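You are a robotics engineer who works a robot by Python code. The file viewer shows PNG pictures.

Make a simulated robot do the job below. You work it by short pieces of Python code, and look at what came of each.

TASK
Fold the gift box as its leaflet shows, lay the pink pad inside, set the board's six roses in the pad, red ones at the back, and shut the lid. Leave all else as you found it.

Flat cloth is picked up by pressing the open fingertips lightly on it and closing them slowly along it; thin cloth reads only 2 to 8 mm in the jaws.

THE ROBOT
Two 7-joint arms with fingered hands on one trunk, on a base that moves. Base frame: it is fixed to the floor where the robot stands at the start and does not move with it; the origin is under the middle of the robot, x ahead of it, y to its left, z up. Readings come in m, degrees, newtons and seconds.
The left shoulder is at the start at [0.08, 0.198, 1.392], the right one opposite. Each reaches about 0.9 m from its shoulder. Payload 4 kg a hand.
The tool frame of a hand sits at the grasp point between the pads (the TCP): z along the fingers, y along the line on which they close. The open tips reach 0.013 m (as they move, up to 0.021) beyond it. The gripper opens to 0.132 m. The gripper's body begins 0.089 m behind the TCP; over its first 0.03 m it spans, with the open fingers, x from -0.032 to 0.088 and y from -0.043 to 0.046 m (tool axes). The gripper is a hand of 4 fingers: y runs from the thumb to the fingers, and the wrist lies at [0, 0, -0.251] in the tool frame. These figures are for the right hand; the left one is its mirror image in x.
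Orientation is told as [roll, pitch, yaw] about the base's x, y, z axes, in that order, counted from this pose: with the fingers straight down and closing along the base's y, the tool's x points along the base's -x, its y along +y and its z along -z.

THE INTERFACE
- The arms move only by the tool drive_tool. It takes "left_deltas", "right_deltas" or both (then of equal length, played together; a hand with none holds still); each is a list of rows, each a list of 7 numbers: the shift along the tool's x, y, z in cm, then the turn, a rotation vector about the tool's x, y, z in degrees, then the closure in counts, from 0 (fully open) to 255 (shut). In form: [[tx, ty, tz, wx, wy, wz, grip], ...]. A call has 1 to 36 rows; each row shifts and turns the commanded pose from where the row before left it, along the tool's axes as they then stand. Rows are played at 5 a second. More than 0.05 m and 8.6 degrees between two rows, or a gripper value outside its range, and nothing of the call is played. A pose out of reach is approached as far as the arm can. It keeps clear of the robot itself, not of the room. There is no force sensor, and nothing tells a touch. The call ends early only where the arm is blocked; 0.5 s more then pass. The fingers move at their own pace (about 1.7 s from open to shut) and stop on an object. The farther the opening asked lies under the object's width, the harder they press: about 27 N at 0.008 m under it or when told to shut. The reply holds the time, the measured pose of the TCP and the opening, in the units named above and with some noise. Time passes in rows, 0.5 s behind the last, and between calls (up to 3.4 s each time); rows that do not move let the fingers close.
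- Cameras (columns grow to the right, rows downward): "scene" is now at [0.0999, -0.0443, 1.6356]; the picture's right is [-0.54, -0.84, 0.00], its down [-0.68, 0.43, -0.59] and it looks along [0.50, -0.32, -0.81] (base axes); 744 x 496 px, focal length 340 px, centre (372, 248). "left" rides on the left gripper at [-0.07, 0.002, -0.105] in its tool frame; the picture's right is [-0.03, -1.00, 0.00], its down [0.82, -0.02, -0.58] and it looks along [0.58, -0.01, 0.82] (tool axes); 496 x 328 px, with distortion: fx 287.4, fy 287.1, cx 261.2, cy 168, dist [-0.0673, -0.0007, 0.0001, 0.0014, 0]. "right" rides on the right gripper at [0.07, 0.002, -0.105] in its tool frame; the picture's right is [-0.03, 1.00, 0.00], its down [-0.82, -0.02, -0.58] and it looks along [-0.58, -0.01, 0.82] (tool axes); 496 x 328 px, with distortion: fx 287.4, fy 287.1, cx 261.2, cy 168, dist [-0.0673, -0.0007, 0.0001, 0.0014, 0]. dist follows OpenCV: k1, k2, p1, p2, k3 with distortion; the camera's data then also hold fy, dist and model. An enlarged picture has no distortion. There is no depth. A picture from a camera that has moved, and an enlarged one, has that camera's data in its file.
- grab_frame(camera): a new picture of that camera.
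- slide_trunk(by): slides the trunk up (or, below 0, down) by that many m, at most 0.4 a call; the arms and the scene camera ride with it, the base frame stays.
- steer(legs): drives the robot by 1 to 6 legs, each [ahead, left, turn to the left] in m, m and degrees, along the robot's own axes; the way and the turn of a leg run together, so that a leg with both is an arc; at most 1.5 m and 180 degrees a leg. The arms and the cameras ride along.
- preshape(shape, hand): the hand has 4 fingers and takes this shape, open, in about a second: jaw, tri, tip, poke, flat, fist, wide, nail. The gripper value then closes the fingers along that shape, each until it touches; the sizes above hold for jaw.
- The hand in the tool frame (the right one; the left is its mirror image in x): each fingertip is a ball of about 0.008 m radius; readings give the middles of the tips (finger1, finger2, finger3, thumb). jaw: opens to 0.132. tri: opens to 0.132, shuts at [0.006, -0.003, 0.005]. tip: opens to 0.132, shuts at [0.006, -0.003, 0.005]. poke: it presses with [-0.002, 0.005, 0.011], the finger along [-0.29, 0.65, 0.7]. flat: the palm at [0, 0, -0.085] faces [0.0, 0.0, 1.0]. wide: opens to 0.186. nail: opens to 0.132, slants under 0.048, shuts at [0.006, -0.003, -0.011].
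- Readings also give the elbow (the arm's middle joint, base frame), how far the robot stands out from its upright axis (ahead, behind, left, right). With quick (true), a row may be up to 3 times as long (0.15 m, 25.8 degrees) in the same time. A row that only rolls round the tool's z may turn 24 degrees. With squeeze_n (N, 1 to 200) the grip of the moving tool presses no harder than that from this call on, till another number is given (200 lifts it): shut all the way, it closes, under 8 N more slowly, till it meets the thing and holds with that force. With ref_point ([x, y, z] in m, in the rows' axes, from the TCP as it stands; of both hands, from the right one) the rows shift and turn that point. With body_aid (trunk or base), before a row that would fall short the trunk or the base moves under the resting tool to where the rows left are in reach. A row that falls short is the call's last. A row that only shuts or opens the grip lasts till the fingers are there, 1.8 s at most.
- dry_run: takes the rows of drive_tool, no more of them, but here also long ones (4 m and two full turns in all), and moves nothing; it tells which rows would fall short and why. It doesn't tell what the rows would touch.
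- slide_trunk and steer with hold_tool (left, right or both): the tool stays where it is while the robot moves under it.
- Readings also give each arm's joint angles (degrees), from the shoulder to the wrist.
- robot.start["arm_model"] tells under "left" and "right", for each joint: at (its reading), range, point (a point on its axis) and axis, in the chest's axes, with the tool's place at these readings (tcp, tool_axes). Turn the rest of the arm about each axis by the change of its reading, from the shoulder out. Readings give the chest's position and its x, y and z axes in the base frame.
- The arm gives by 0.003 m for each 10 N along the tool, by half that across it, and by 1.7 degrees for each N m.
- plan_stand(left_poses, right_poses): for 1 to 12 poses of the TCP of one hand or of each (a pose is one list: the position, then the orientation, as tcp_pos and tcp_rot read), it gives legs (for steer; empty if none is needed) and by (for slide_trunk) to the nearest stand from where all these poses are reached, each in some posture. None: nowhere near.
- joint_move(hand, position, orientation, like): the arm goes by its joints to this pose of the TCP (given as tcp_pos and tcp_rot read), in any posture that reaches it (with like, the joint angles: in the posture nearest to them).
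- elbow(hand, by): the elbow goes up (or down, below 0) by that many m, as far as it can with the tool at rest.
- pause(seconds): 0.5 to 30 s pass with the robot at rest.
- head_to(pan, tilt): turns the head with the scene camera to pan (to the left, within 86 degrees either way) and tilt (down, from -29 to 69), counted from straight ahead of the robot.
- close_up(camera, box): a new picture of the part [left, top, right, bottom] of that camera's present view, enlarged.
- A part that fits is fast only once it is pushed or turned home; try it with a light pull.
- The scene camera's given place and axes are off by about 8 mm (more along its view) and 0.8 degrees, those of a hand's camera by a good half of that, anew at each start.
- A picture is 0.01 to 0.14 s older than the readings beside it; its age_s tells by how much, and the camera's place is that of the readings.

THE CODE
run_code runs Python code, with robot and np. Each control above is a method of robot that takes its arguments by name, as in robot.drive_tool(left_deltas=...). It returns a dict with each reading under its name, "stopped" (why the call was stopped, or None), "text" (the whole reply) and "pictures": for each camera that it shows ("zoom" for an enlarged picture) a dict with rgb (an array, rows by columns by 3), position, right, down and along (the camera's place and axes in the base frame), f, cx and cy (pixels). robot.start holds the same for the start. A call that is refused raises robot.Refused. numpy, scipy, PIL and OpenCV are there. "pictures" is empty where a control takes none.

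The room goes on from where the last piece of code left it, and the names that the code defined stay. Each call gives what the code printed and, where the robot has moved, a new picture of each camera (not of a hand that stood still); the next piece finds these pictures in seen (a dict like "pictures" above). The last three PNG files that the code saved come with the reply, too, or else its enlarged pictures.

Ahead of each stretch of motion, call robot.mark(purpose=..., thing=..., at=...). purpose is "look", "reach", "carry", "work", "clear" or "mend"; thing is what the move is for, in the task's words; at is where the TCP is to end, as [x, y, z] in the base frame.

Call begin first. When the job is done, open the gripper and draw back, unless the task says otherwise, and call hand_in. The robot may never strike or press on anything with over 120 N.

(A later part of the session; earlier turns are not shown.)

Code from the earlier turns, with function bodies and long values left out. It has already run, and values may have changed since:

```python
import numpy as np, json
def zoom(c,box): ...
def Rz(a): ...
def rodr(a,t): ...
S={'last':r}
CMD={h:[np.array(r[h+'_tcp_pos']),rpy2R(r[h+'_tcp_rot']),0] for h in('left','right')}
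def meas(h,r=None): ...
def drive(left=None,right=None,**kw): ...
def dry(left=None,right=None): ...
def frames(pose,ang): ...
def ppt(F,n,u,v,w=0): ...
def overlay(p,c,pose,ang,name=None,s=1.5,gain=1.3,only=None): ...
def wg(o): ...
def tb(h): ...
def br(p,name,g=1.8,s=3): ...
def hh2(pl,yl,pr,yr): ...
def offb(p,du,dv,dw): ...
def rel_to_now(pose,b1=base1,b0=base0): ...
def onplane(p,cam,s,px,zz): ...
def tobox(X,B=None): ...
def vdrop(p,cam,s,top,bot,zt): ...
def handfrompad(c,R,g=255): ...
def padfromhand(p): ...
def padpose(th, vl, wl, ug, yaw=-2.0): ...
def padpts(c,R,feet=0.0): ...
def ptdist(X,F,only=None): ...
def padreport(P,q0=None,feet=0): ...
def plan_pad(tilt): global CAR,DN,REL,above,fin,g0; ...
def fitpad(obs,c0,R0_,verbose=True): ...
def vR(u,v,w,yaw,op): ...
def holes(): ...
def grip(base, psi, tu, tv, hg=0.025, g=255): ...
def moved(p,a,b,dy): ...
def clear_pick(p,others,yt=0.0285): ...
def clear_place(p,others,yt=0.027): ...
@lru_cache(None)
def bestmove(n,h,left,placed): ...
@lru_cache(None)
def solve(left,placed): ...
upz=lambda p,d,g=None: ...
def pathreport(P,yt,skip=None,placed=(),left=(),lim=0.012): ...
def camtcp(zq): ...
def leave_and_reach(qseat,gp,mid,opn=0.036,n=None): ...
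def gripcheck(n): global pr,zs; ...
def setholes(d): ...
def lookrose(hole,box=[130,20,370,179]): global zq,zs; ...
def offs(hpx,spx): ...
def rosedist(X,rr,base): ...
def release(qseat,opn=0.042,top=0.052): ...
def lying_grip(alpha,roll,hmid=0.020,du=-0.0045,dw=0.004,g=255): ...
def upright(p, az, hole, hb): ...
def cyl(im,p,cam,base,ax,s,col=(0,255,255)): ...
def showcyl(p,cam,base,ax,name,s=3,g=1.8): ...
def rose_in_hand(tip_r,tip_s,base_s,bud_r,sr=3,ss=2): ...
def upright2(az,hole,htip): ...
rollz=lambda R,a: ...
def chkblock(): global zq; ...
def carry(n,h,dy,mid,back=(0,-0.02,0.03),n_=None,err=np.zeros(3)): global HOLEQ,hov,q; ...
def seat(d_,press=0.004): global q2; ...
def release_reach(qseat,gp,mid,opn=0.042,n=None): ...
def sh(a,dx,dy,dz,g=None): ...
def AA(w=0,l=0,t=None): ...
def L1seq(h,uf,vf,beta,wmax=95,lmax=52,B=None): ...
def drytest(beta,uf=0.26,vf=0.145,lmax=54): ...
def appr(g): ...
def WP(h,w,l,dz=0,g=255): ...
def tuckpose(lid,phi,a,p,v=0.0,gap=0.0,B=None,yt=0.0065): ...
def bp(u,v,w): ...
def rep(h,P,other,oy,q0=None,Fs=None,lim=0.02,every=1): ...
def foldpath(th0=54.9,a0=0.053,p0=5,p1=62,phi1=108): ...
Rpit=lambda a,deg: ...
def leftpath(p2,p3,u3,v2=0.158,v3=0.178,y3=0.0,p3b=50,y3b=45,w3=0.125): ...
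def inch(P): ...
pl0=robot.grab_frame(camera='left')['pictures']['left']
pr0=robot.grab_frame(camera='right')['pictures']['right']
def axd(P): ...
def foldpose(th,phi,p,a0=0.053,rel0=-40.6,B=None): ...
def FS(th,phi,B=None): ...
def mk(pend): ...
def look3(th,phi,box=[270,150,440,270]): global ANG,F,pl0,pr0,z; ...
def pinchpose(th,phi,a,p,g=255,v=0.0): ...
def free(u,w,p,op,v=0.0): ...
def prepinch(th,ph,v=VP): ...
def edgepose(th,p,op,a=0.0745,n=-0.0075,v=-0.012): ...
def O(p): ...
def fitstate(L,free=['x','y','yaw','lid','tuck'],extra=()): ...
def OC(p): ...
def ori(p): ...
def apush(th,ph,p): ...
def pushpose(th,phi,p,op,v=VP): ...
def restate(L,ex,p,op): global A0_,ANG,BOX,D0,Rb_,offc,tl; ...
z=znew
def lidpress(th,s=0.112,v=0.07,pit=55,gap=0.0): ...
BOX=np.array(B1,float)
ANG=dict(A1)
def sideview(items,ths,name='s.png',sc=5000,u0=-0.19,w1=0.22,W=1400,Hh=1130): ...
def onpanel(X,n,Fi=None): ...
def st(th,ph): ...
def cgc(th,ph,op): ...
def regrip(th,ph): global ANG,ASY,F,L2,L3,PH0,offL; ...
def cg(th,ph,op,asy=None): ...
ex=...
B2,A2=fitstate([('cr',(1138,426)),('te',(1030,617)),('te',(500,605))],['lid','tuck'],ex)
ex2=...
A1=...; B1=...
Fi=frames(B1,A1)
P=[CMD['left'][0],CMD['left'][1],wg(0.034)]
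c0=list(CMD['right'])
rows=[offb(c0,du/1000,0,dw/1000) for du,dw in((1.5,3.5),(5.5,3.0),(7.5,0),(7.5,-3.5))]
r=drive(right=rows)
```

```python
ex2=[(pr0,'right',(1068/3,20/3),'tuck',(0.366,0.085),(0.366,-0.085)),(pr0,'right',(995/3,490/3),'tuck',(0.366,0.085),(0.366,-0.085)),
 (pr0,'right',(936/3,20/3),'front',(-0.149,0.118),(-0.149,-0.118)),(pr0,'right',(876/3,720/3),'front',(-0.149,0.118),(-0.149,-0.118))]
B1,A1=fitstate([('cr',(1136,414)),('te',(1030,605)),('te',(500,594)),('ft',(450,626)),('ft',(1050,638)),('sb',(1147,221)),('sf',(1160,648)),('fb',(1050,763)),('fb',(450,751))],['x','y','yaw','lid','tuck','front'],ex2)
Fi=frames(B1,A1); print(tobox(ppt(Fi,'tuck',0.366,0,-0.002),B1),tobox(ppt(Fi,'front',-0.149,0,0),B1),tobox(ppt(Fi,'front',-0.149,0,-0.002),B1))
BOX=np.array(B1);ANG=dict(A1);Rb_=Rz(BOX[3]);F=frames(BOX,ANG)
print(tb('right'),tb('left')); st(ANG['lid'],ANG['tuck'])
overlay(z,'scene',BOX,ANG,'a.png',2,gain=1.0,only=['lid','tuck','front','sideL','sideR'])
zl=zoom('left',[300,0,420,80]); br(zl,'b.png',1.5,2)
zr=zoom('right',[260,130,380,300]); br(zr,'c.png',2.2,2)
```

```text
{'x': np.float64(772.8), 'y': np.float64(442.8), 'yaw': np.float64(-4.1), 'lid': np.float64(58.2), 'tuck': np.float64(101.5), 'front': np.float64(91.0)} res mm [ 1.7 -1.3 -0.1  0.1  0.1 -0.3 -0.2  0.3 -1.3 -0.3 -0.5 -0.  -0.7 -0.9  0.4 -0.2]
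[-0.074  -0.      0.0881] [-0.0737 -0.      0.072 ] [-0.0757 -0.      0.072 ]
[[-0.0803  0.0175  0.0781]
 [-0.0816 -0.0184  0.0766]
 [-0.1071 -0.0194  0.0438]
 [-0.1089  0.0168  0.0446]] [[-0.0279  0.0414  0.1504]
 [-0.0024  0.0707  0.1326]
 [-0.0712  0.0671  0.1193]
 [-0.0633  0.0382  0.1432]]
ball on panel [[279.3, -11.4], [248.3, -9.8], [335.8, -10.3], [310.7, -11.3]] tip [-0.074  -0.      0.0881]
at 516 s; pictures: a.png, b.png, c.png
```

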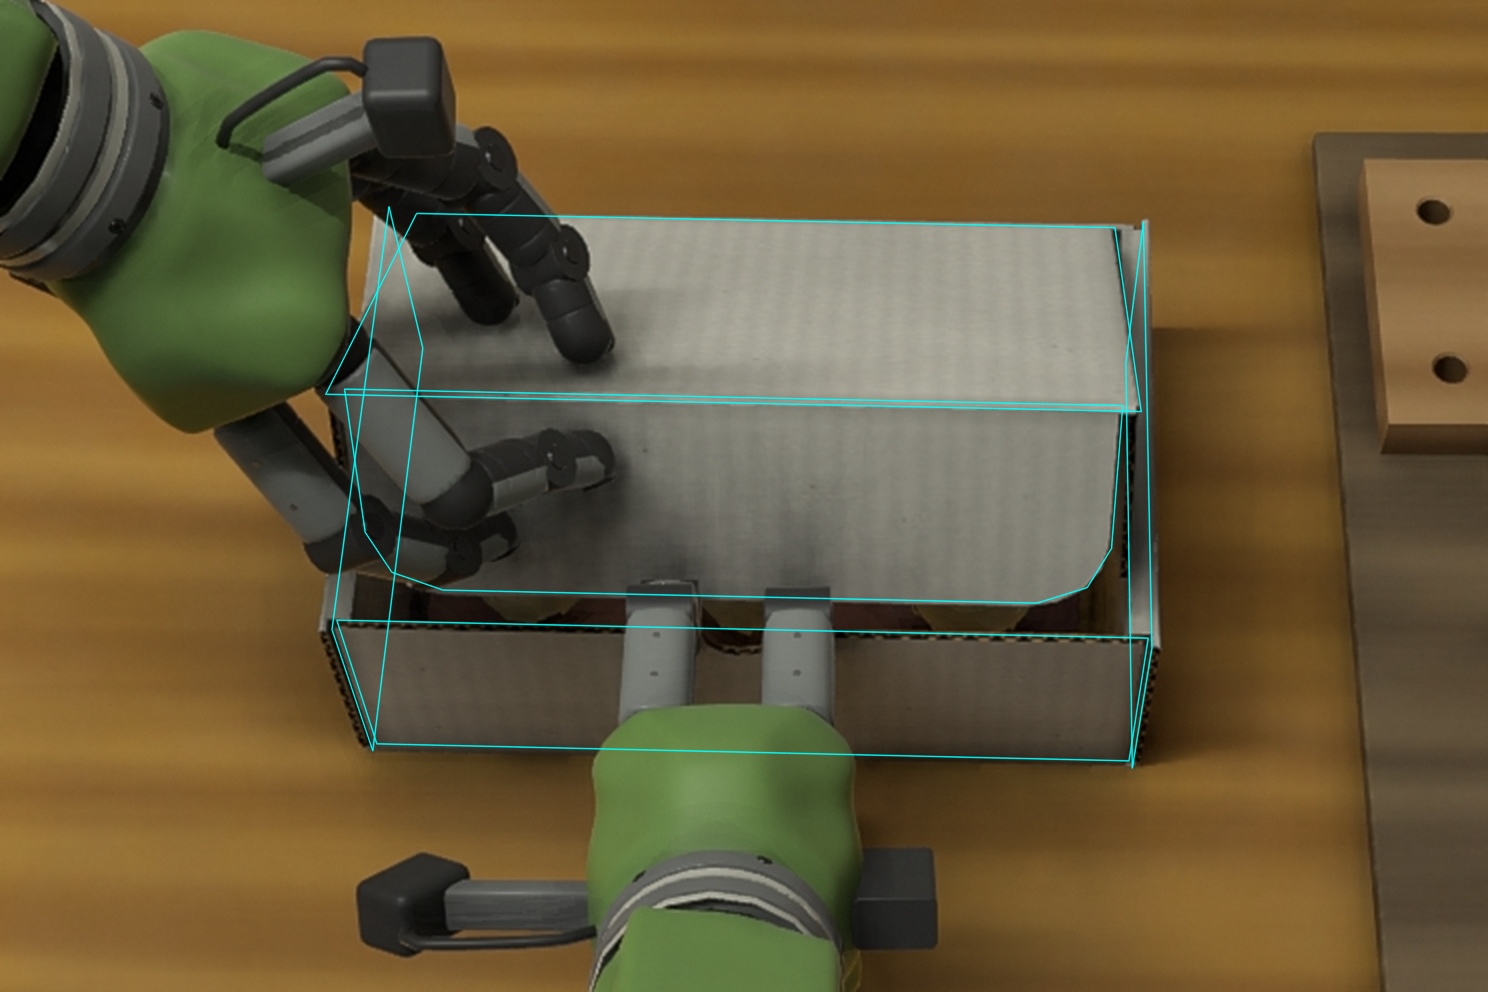

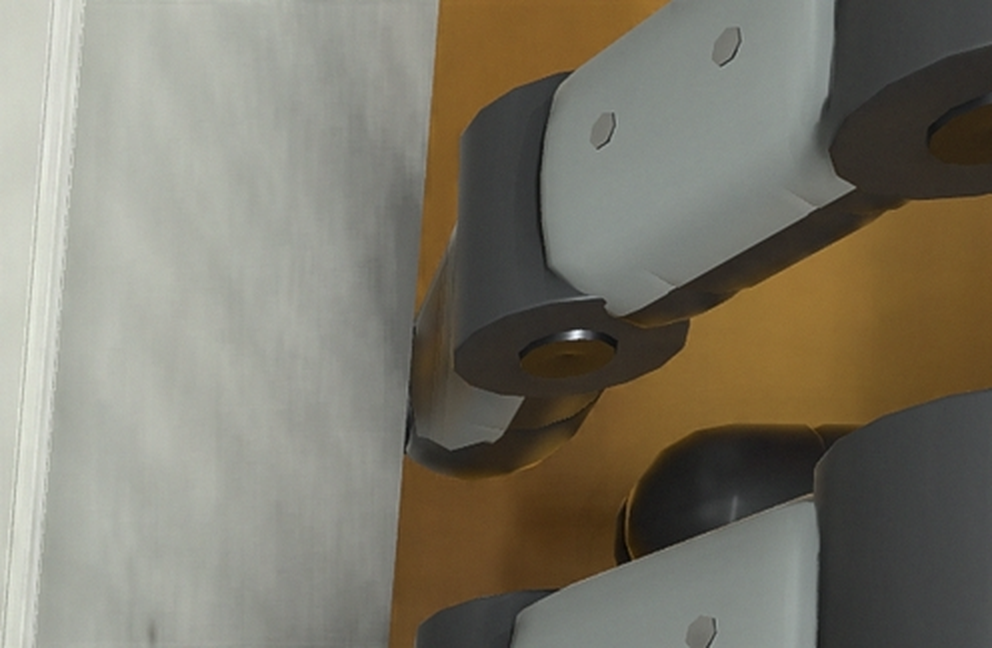

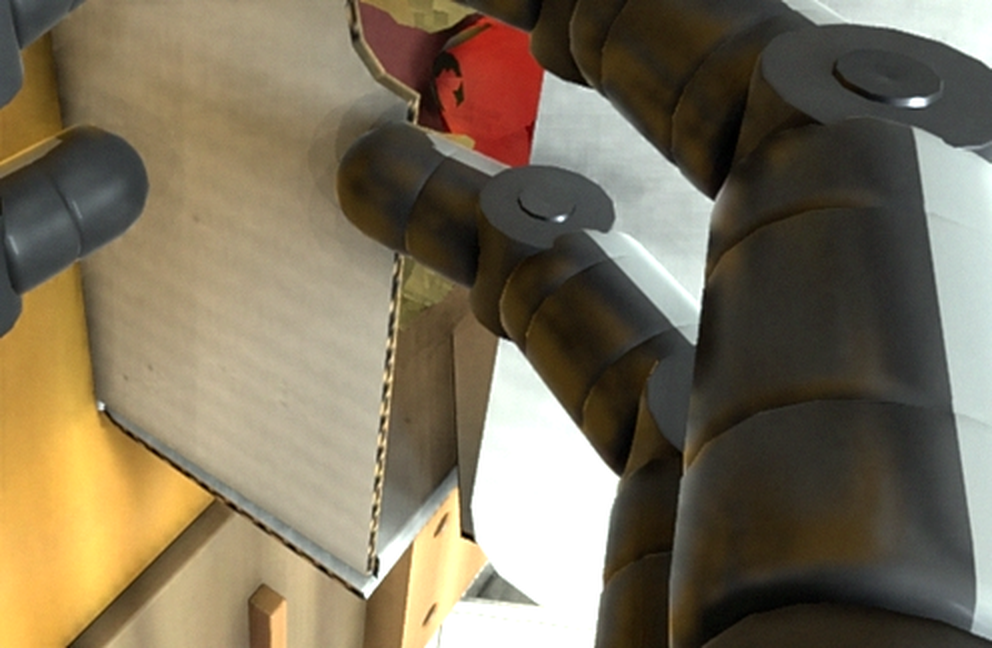

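```python
c0=list(CMD['right'])
rows=[offb(c0,du/1000,0,dw/1000) for du,dw in((-1.5,5),(-1,7.5),(0.3,8),(1.5,8),(2.7,8),(3.5,8))]
robot.mark(purpose='work',thing='tuck flap of the lid',at=[float(x) for x in rows[-1][0]])
r=drive(right=rows); print(r['left_fingertips']); print(tb('left')); print(r['right_fingertips']); print(tb('right'))
look3(58.2,105); st(58.2,105)
overlay(pl0,'left',BOX,ANG,'b.png',3,gain=1.2,only=['lid','tuck','front'])
```

```text
t 517.5 stopped: None base [0.1807, 0.4273, -2.9] chest z 1.293
  left [0.7434 0.5044 0.903 ] [13.2, -35.2, -98.1] open 0.0379 | err mm [ 3.6 -1.6  1.6] deg 0.6 q [6.7, -12.1, 73.4, 39.7, 73.9, -113.4, 34.1]
  right [0.6781 0.4471 0.8294] [50.3, -0.2, -91.4] open 0.025 | err mm [-2.2 -1.7 -1.5] deg 0.4 q [-47.0, -32.8, 60.5, 63.6, -21.5, -68.6, 75.8]
[[-0.0177, 0.0069, 0.0038], [0.0178, 0.0315, 0.005], [0.0179, -0.0363, 0.0051], [-0.0186, -0.0271, 0.0048]]
[[-0.0272  0.0432  0.1496]
 [-0.0009  0.073   0.1328]
 [-0.0673  0.0687  0.12  ]
 [-0.0604  0.0397  0.143 ]]
[[0.0179, 0.0199, 0.0047], [-0.0173, 0.0209, 0.0057], [-0.0176, -0.0211, 0.0051], [0.0187, -0.0205, 0.0045]]
[[-0.0793  0.0162  0.0798]
 [-0.0762 -0.0189  0.08  ]
 [-0.1034 -0.0206  0.0481]
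 [-0.1052  0.0157  0.0488]]
ball on panel [[278.4, -11.1], [247.1, -10.8], [333.4, -9.1], [309.4, -9.2]] tip [-0.0701 -0.      0.0867]
at 518 s; pictures: scene, right, left, a.png, c.png, b.png
```

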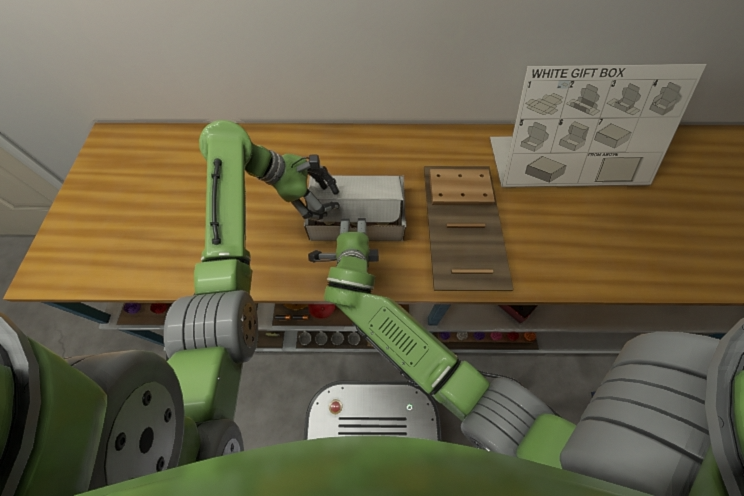

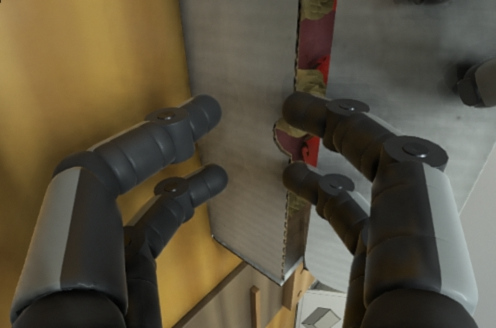

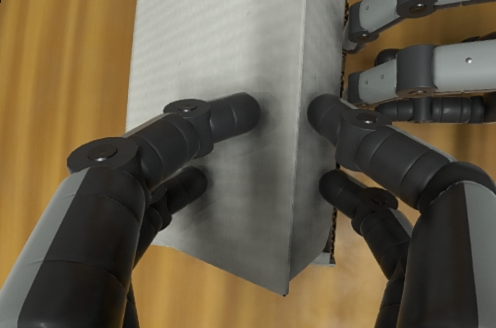

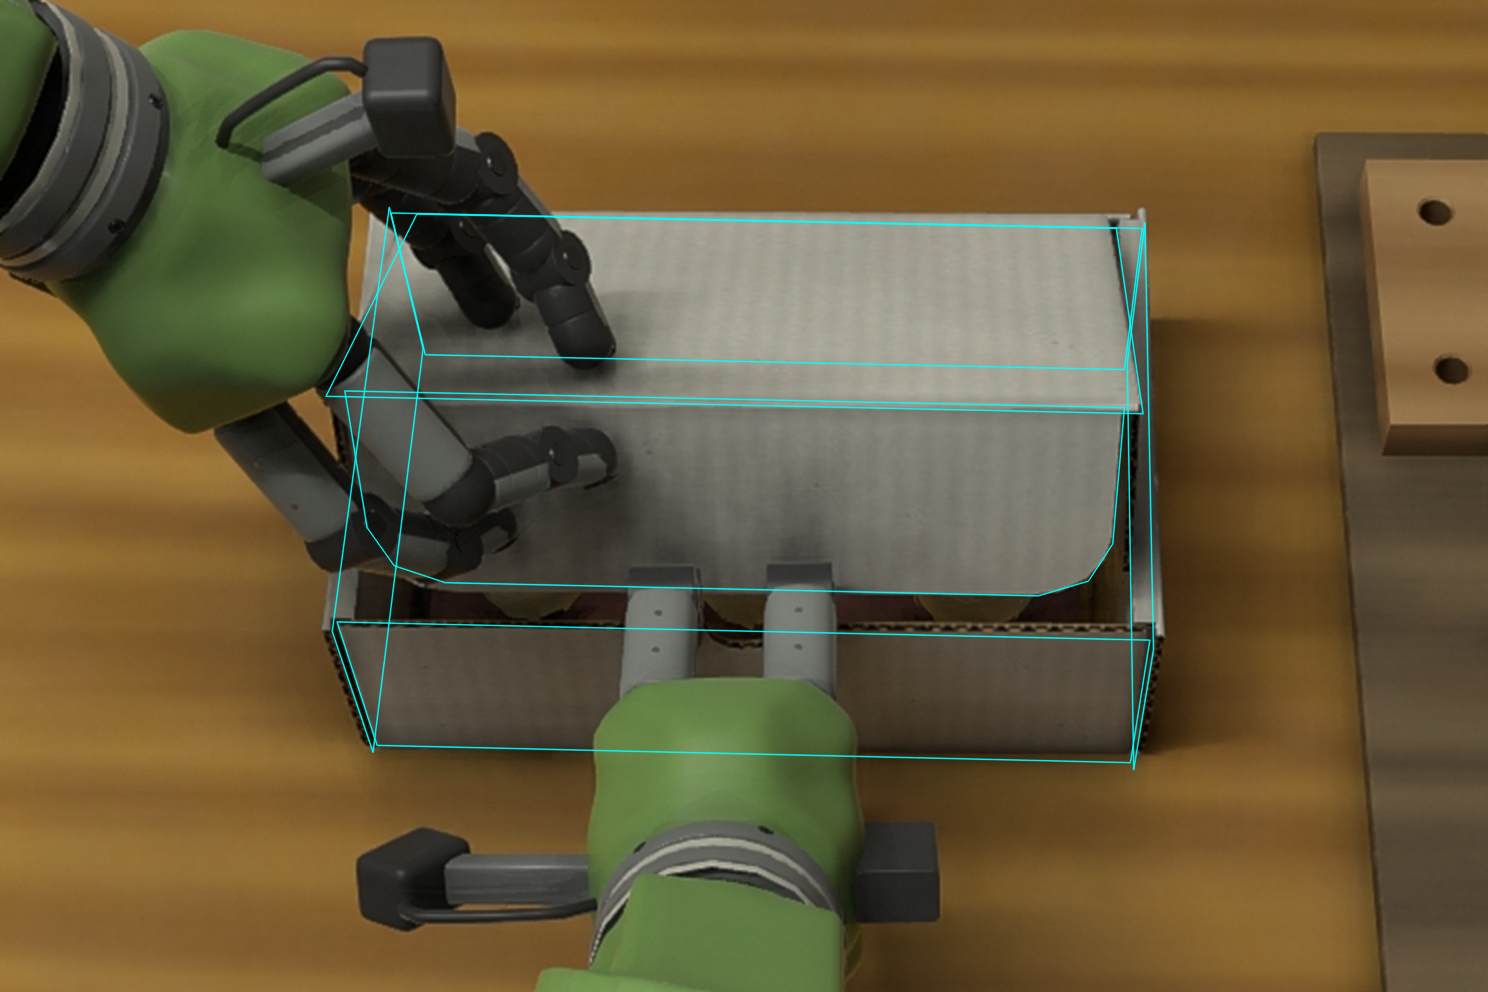

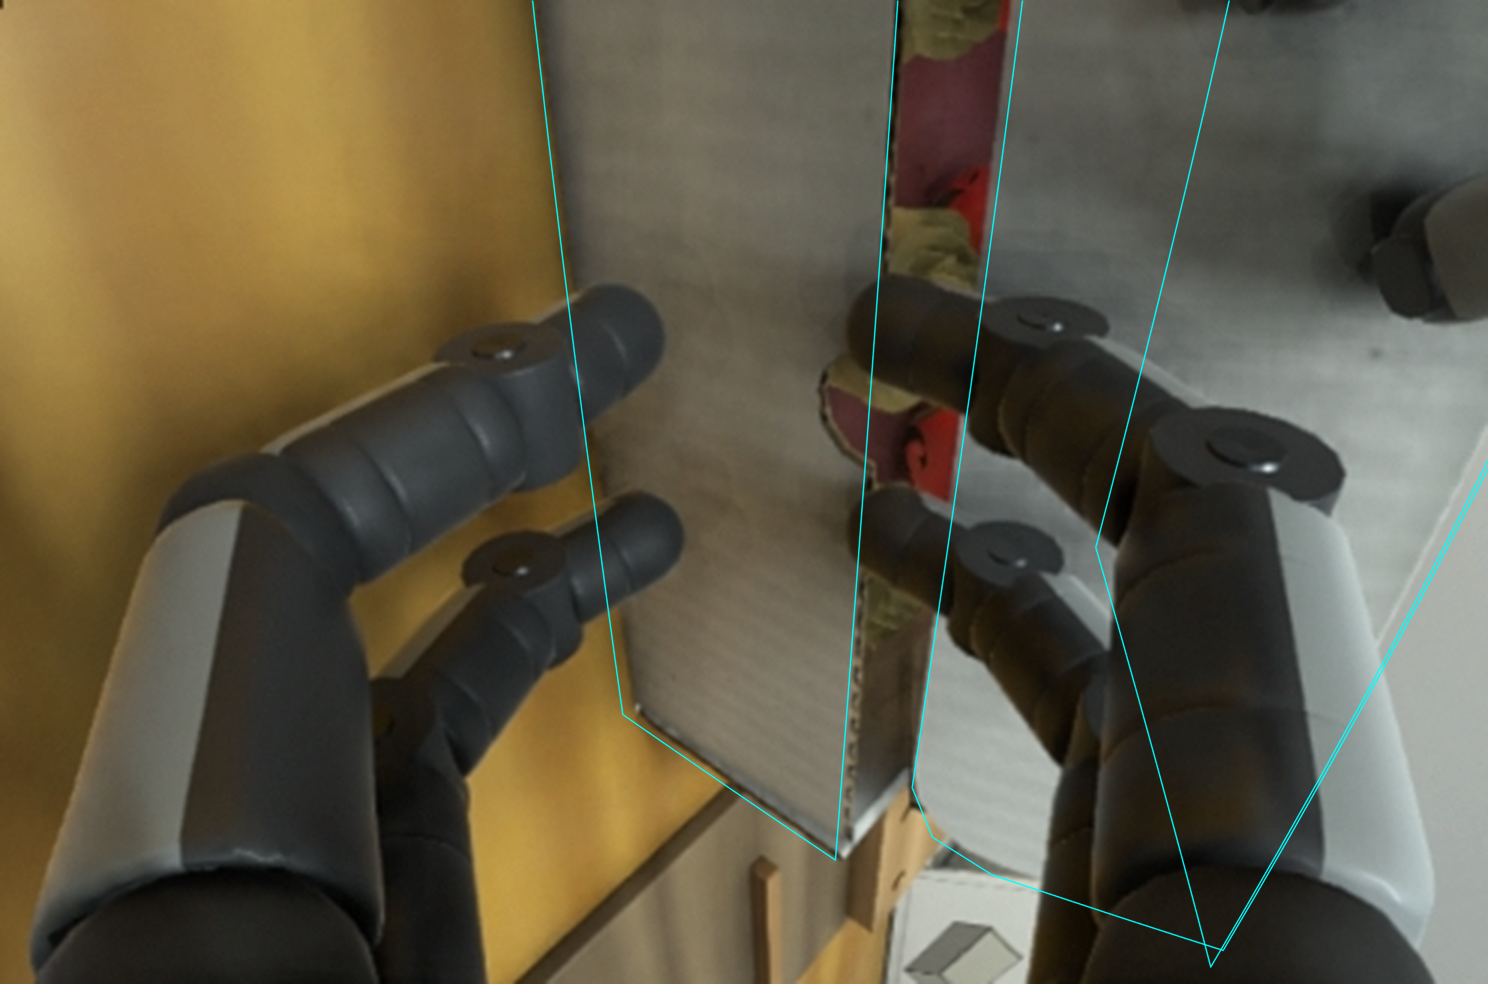

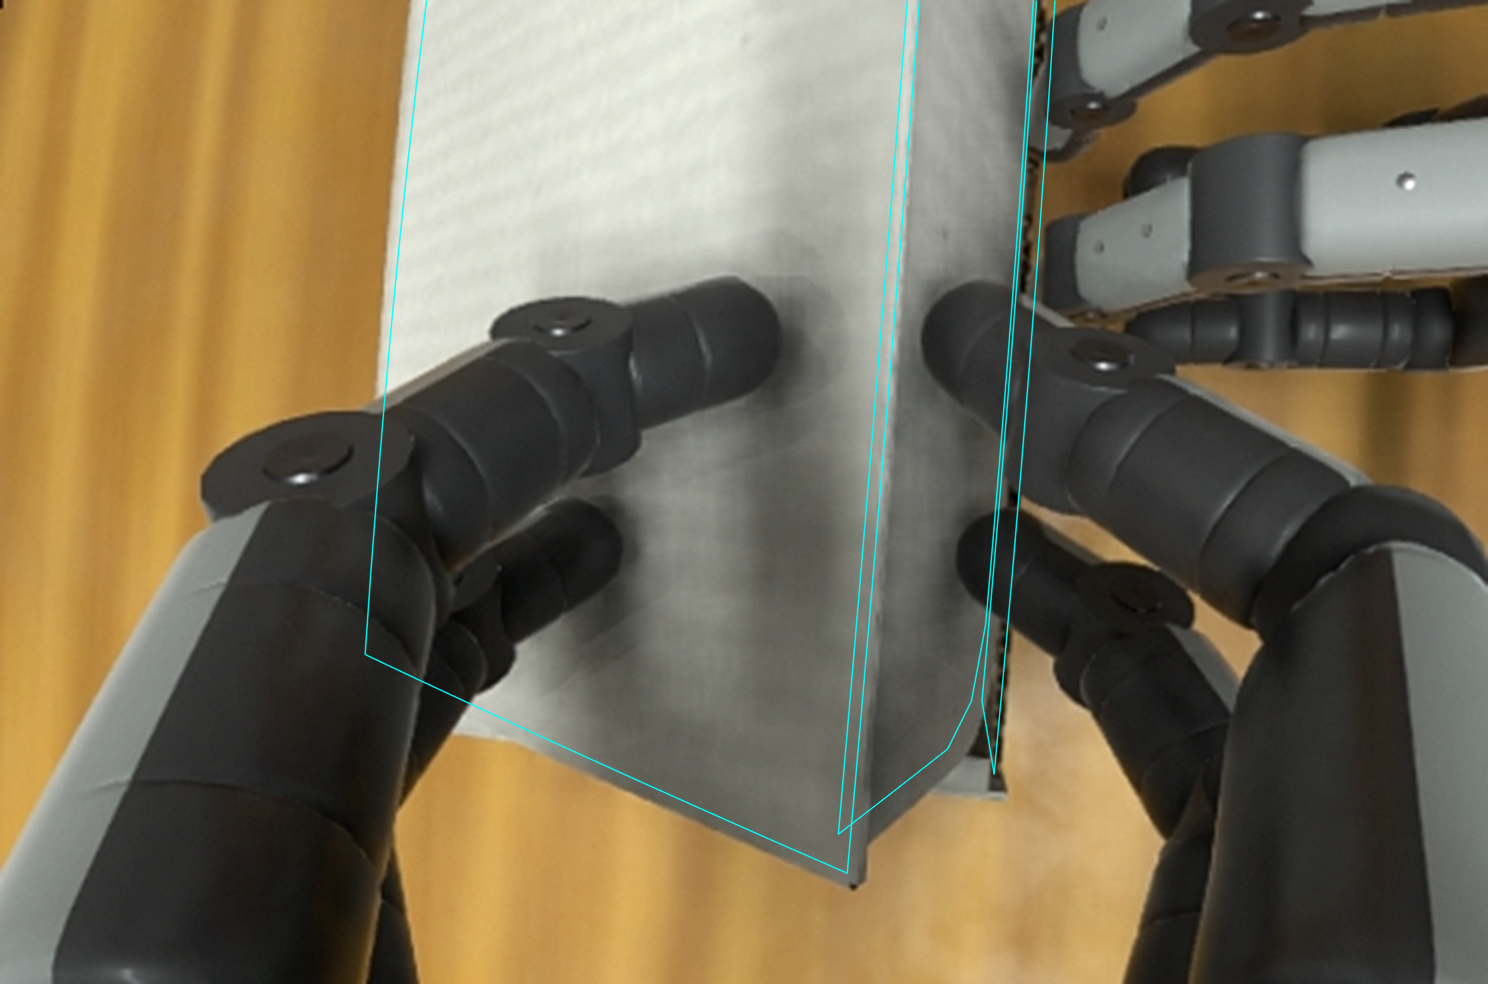

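```python
ex2=[(pr0,'right',(1008/3,20/3),'tuck',(0.366,0.085),(0.366,-0.085)),(pr0,'right',(952/3,490/3),'tuck',(0.366,0.085),(0.366,-0.085)),
 (pr0,'right',(899/3,20/3),'front',(-0.149,0.118),(-0.149,-0.118)),(pr0,'right',(857/3,720/3),'front',(-0.149,0.118),(-0.149,-0.118))]
B1,A1=fitstate([('cr',(1137,412)),('te',(1030,596)),('te',(500,591)),('ft',(450,624)),('ft',(1050,628)),('sb',(1142,210)),('sf',(1163,636)),('fb',(1050,752)),('fb',(450,748))],['x','y','yaw','lid','tuck','front'],ex2)
Fi=frames(B1,A1); print(tobox(ppt(Fi,'tuck',0.366,0,-0.002),B1),tobox(ppt(Fi,'front',-0.149,0,0),B1),tobox(ppt(Fi,'front',-0.149,0,-0.002),B1))
BOX=np.array(B1);ANG=dict(A1);Rb_=Rz(BOX[3]);F=frames(BOX,ANG)
print(tb('right'),tb('left')); st(ANG['lid'],ANG['tuck'])
overlay(z,'scene',BOX,ANG,'a.png',2,gain=1.0,only=['lid','tuck','front','sideL','sideR'])
zl=zoom('left',[300,0,420,80]); br(zl,'b.png',1.5,2)
zr=zoom('right',[250,190,350,300]); br(zr,'c.png',2.0,2)
```

```text
{'x': np.float64(775.8), 'y': np.float64(443.3), 'yaw': np.float64(-3.3), 'lid': np.float64(59.3), 'tuck': np.float64(103.6), 'front': np.float64(90.9)} res mm [ 1.7 -1.2  0.2  0.2  0.3 -0.1 -0.1  0.2 -1.3 -0.3 -0.7 -0.1 -0.8 -1.1  0.3 -0.6]
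[-0.0719  0.      0.0843] [-0.0738 -0.      0.072 ] [-0.0758 -0.      0.072 ]
[[-0.082   0.0167  0.0798]
 [-0.0794 -0.0184  0.08  ]
 [-0.1067 -0.0197  0.0481]
 [-0.108   0.0166  0.0488]] [[-0.0296  0.0429  0.1496]
 [-0.0028  0.0723  0.1328]
 [-0.0693  0.069   0.12  ]
 [-0.0628  0.0399  0.143 ]]
ball on panel [[280.1, -12.5], [248.5, -11.8], [331.1, -10.1], [307.2, -10.7]] tip [-0.0719  0.      0.0843]
at 518 s; pictures: a.png, b.png, c.png
```

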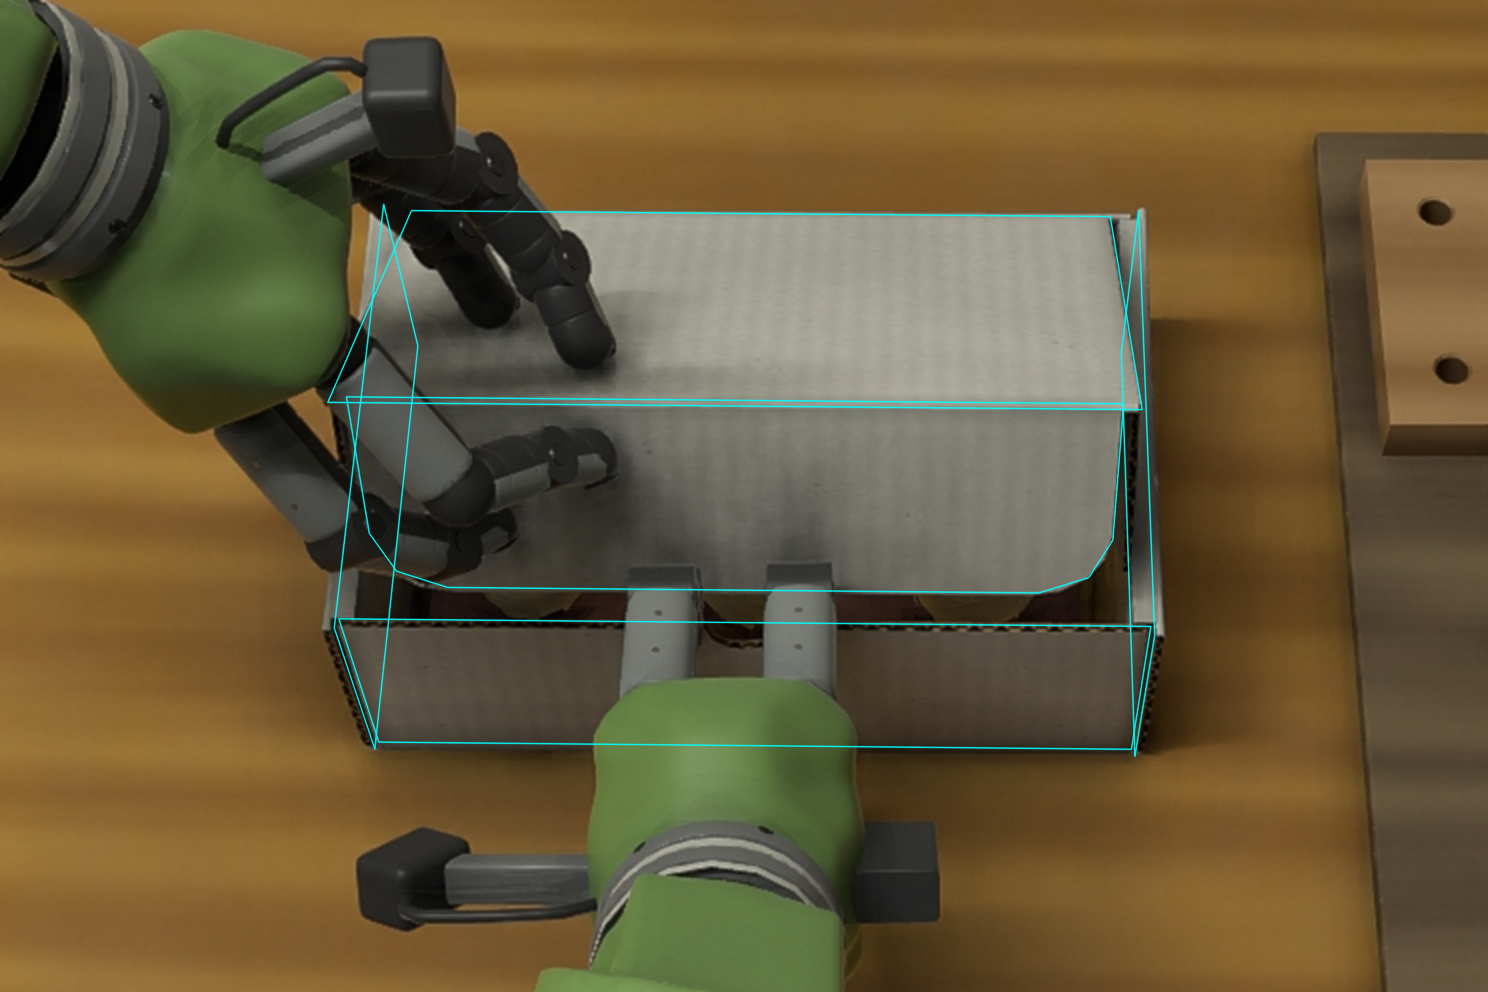

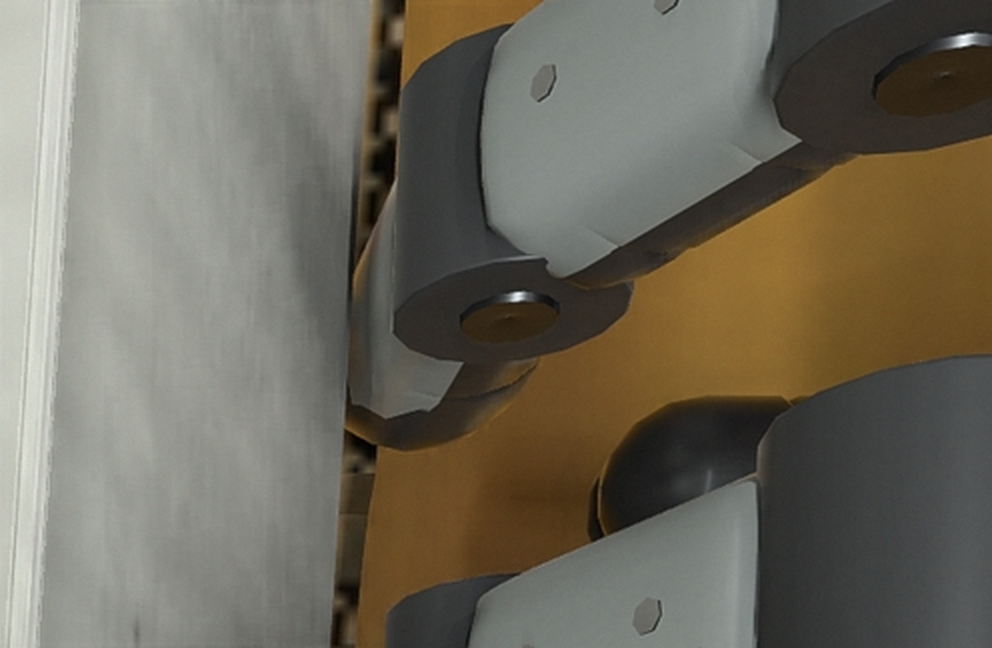

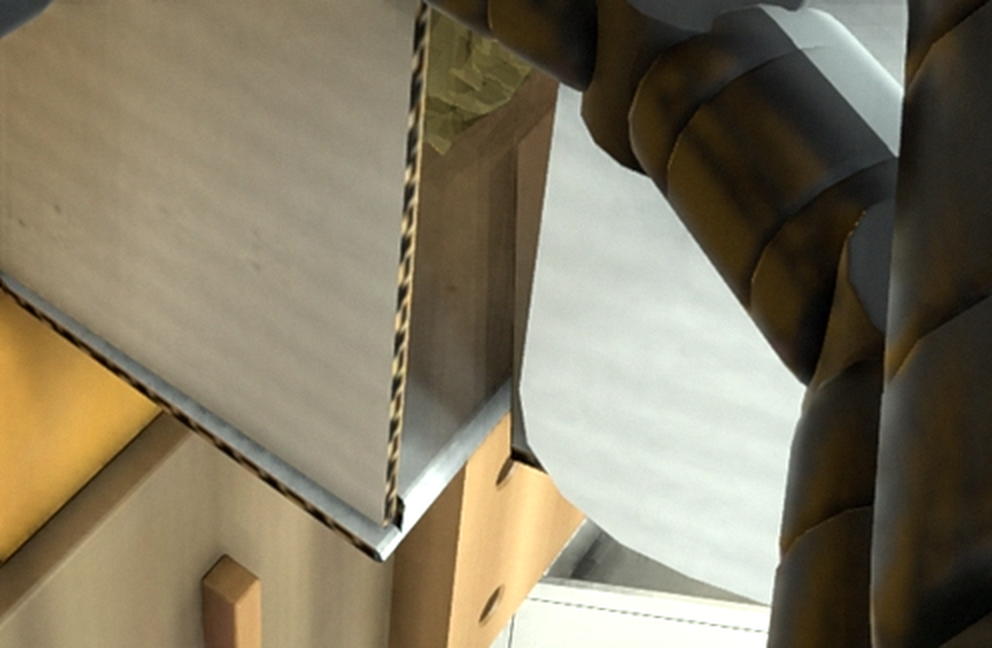

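```python
print('left cam',tobox(pl0['position']))
regrip(ANG['lid'],ANG['tuck'])
ml=list(meas('left')); mr=list(meas('right'))+[219]
def rigid(dth,pose=None,op=None):
    pose=pose or CMD['left']; Hh=bp(0.076,0,0.073); R=rodr(Rb_[:,1],-np.radians(dth))
    return [Hh+R@(pose[0]-Hh),R@pose[1],pose[2] if op is None else wg(op)]
P=[rigid(d,op=0.028) for d in (1.8,3.6,5.4,7.2,9,11,13)]
for p,d in zip(P,(1.8,3.6,5.4,7.2,9,11,13)):
    q=rigid(d,ml+[0]); f=np.array(S['last']['left_fingertips']); print(d,np.round([tobox(q[0]+q[1]@x) for x in f],3).tolist(),hh2(q,0.031,mr,0.021),np.round(tobox(ppt(FS(ANG['lid']+d,ANG['tuck']),'tuck',0.366,0,-0.002)),4))
o=rep('left',P,mr,0.021,lim=-1)
d=dry(left=P)
```

```text
left cam [-0.058   0.0648  0.2642]
1.8 [[-0.032, 0.043, 0.146], [-0.005, 0.072, 0.13], [-0.071, 0.069, 0.115], [-0.065, 0.04, 0.139]] (0.0258, array([-18, -31,   5]), array([ 18,  41, -46])) [-0.0721  0.      0.0796]
3.6 [[-0.034, 0.043, 0.143], [-0.006, 0.072, 0.128], [-0.072, 0.069, 0.111], [-0.067, 0.04, 0.134]] (0.0229, array([-18, -31,   5]), array([ 18,  34, -27])) [-0.0723  0.      0.0749]
5.4 [[-0.036, 0.043, 0.139], [-0.008, 0.072, 0.125], [-0.073, 0.069, 0.106], [-0.069, 0.04, 0.13]] (0.0195, array([-18, -31,   5]), array([ 18,  34, -27])) [-0.0723  0.      0.0703]
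7.2 [[-0.038, 0.043, 0.136], [-0.01, 0.072, 0.122], [-0.074, 0.069, 0.101], [-0.07, 0.04, 0.125]] (0.0165, array([-18, -31,   5]), array([ 18,  34, -27])) [-0.0721  0.      0.0656]
9 [[-0.04, 0.043, 0.132], [-0.011, 0.072, 0.12], [-0.075, 0.069, 0.097], [-0.072, 0.04, 0.12]] (0.0138, array([-18, -31,   5]), array([ 18,  31, -17])) [-0.0718  0.      0.0609]
11 [[-0.042, 0.043, 0.128], [-0.013, 0.072, 0.117], [-0.076, 0.069, 0.091], [-0.074, 0.04, 0.115]] (0.0107, array([-18, -31,   5]), array([ 18,  31, -17])) [-0.0713  0.      0.0558]
13 [[-0.044, 0.043, 0.124], [-0.014, 0.072, 0.114], [-0.076, 0.069, 0.086], [-0.075, 0.04, 0.11]] (0.0084, array([-18, -31,   5]), array([ 18,  31, -17])) [-0.0706  0.      0.0507]
0 [-0.041  0.061  0.136] [   7  -14   73   42   73 -112   32] e0.0 g0.03 {} hh 0.031 wr [0.7  0.65 1.1 ]
1 [-0.043  0.061  0.132] [   7  -16   73   44   72 -110   30] e0.0 g0.03 {} hh 0.028 wr [0.69 0.65 1.09]
2 [-0.045  0.061  0.128] [   7  -18   72   46   71 -108   28] e0.0 g0.04 {} hh 0.025 wr [0.68 0.65 1.09]
3 [-0.047  0.061  0.125] [   7  -20   72   48   71 -105   26] e0.0 g0.04 {} hh 0.022 wr [0.67 0.65 1.08]
4 [-0.048  0.061  0.121] [   7  -21   71   50   70 -103   23] e0.0 g0.05 {} hh 0.018 wr [0.66 0.66 1.07]
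5 [-0.05   0.061  0.116] [   8  -23   70   52   69 -101   20] e0.0 g0.05 {} hh 0.015 wr [0.66 0.66 1.07]
6 [-0.051  0.061  0.112] [  8 -25  69  54  69 -98  18] e0.0 g0.06 {} hh 0.013 wr [0.65 0.66 1.06]
every row is in reach
left fingertips at the last pose, as now bent (base frame): [[0.734, 0.489, 0.882], [0.765, 0.517, 0.871], [0.702, 0.517, 0.844], [0.703, 0.487, 0.868]]
at 518 s; pictures: scene
```

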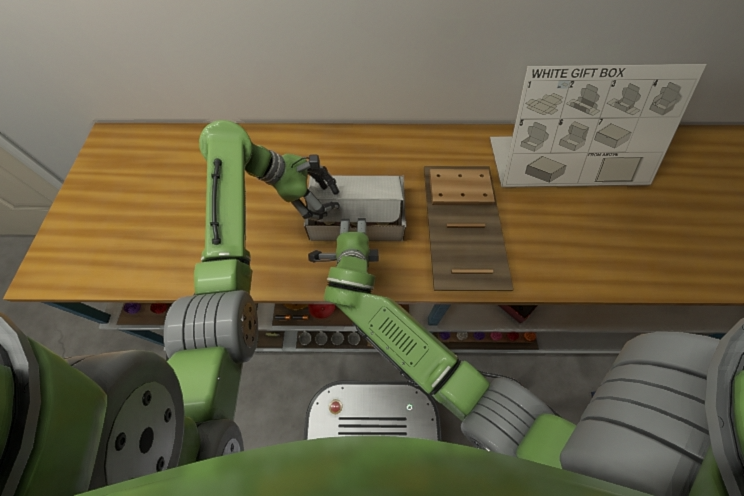

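```python
c0=list(CMD['right'])
RR=[offb(c0,du/1000,0,dw/1000) for du,dw in((1.0,0.7),(1.8,1),(2,1),(2,1))]
robot.mark(purpose='work',thing='lid of the gift box',at=[float(x) for x in P[3][0]])
r=drive(left=P[:4],right=RR); print(r['left_fingertips']); print(tb('left')); print(r['right_fingertips']); print(tb('right'))
look3(66.5,103.6); st(66.5,103.6)
overlay(pl0,'left',BOX,ANG,'b.png',3,gain=1.2,only=['lid','tuck','front'])
```

```text
t 519.5 stopped: None base [0.1807, 0.4273, -2.9] chest z 1.2938
  left [0.7356 0.5042 0.8885] [21.8, -33.9, -103.0] open 0.0368 | err mm [ 3.2 -2.2  2.1] deg 0.6 q [7.2, -19.8, 71.9, 48.5, 70.4, -105.2, 25.0]
  right [0.6796 0.4478 0.8301] [50.3, -0.3, -91.3] open 0.0256 | err mm [-2.7 -0.9 -1.8] deg 0.4 q [-46.7, -32.3, 60.3, 63.1, -21.4, -68.3, 75.4]
[[-0.0176, 0.0047, 0.0021], [0.0174, 0.0305, 0.0052], [0.0178, -0.036, 0.0055], [-0.0186, -0.0271, 0.0048]]
[[-0.041   0.0431  0.1363]
 [-0.0107  0.0712  0.1223]
 [-0.0738  0.0682  0.1014]
 [-0.0706  0.0393  0.1249]]
[[0.0179, 0.0199, 0.0047], [-0.018, 0.0219, 0.0054], [-0.0176, -0.0211, 0.0051], [0.0187, -0.0205, 0.0045]]
[[-0.0806  0.0175  0.0804]
 [-0.0775 -0.0183  0.0817]
 [-0.1052 -0.019   0.0488]
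 [-0.1065  0.0173  0.0495]]
ball on panel [[282.8, -11.8], [249.5, -11.2], [331.2, -9.8], [307.4, -10.8]] tip [-0.0722  0.      0.0657]
at 520 s; pictures: scene, left, a.png, c.png, b.png
```

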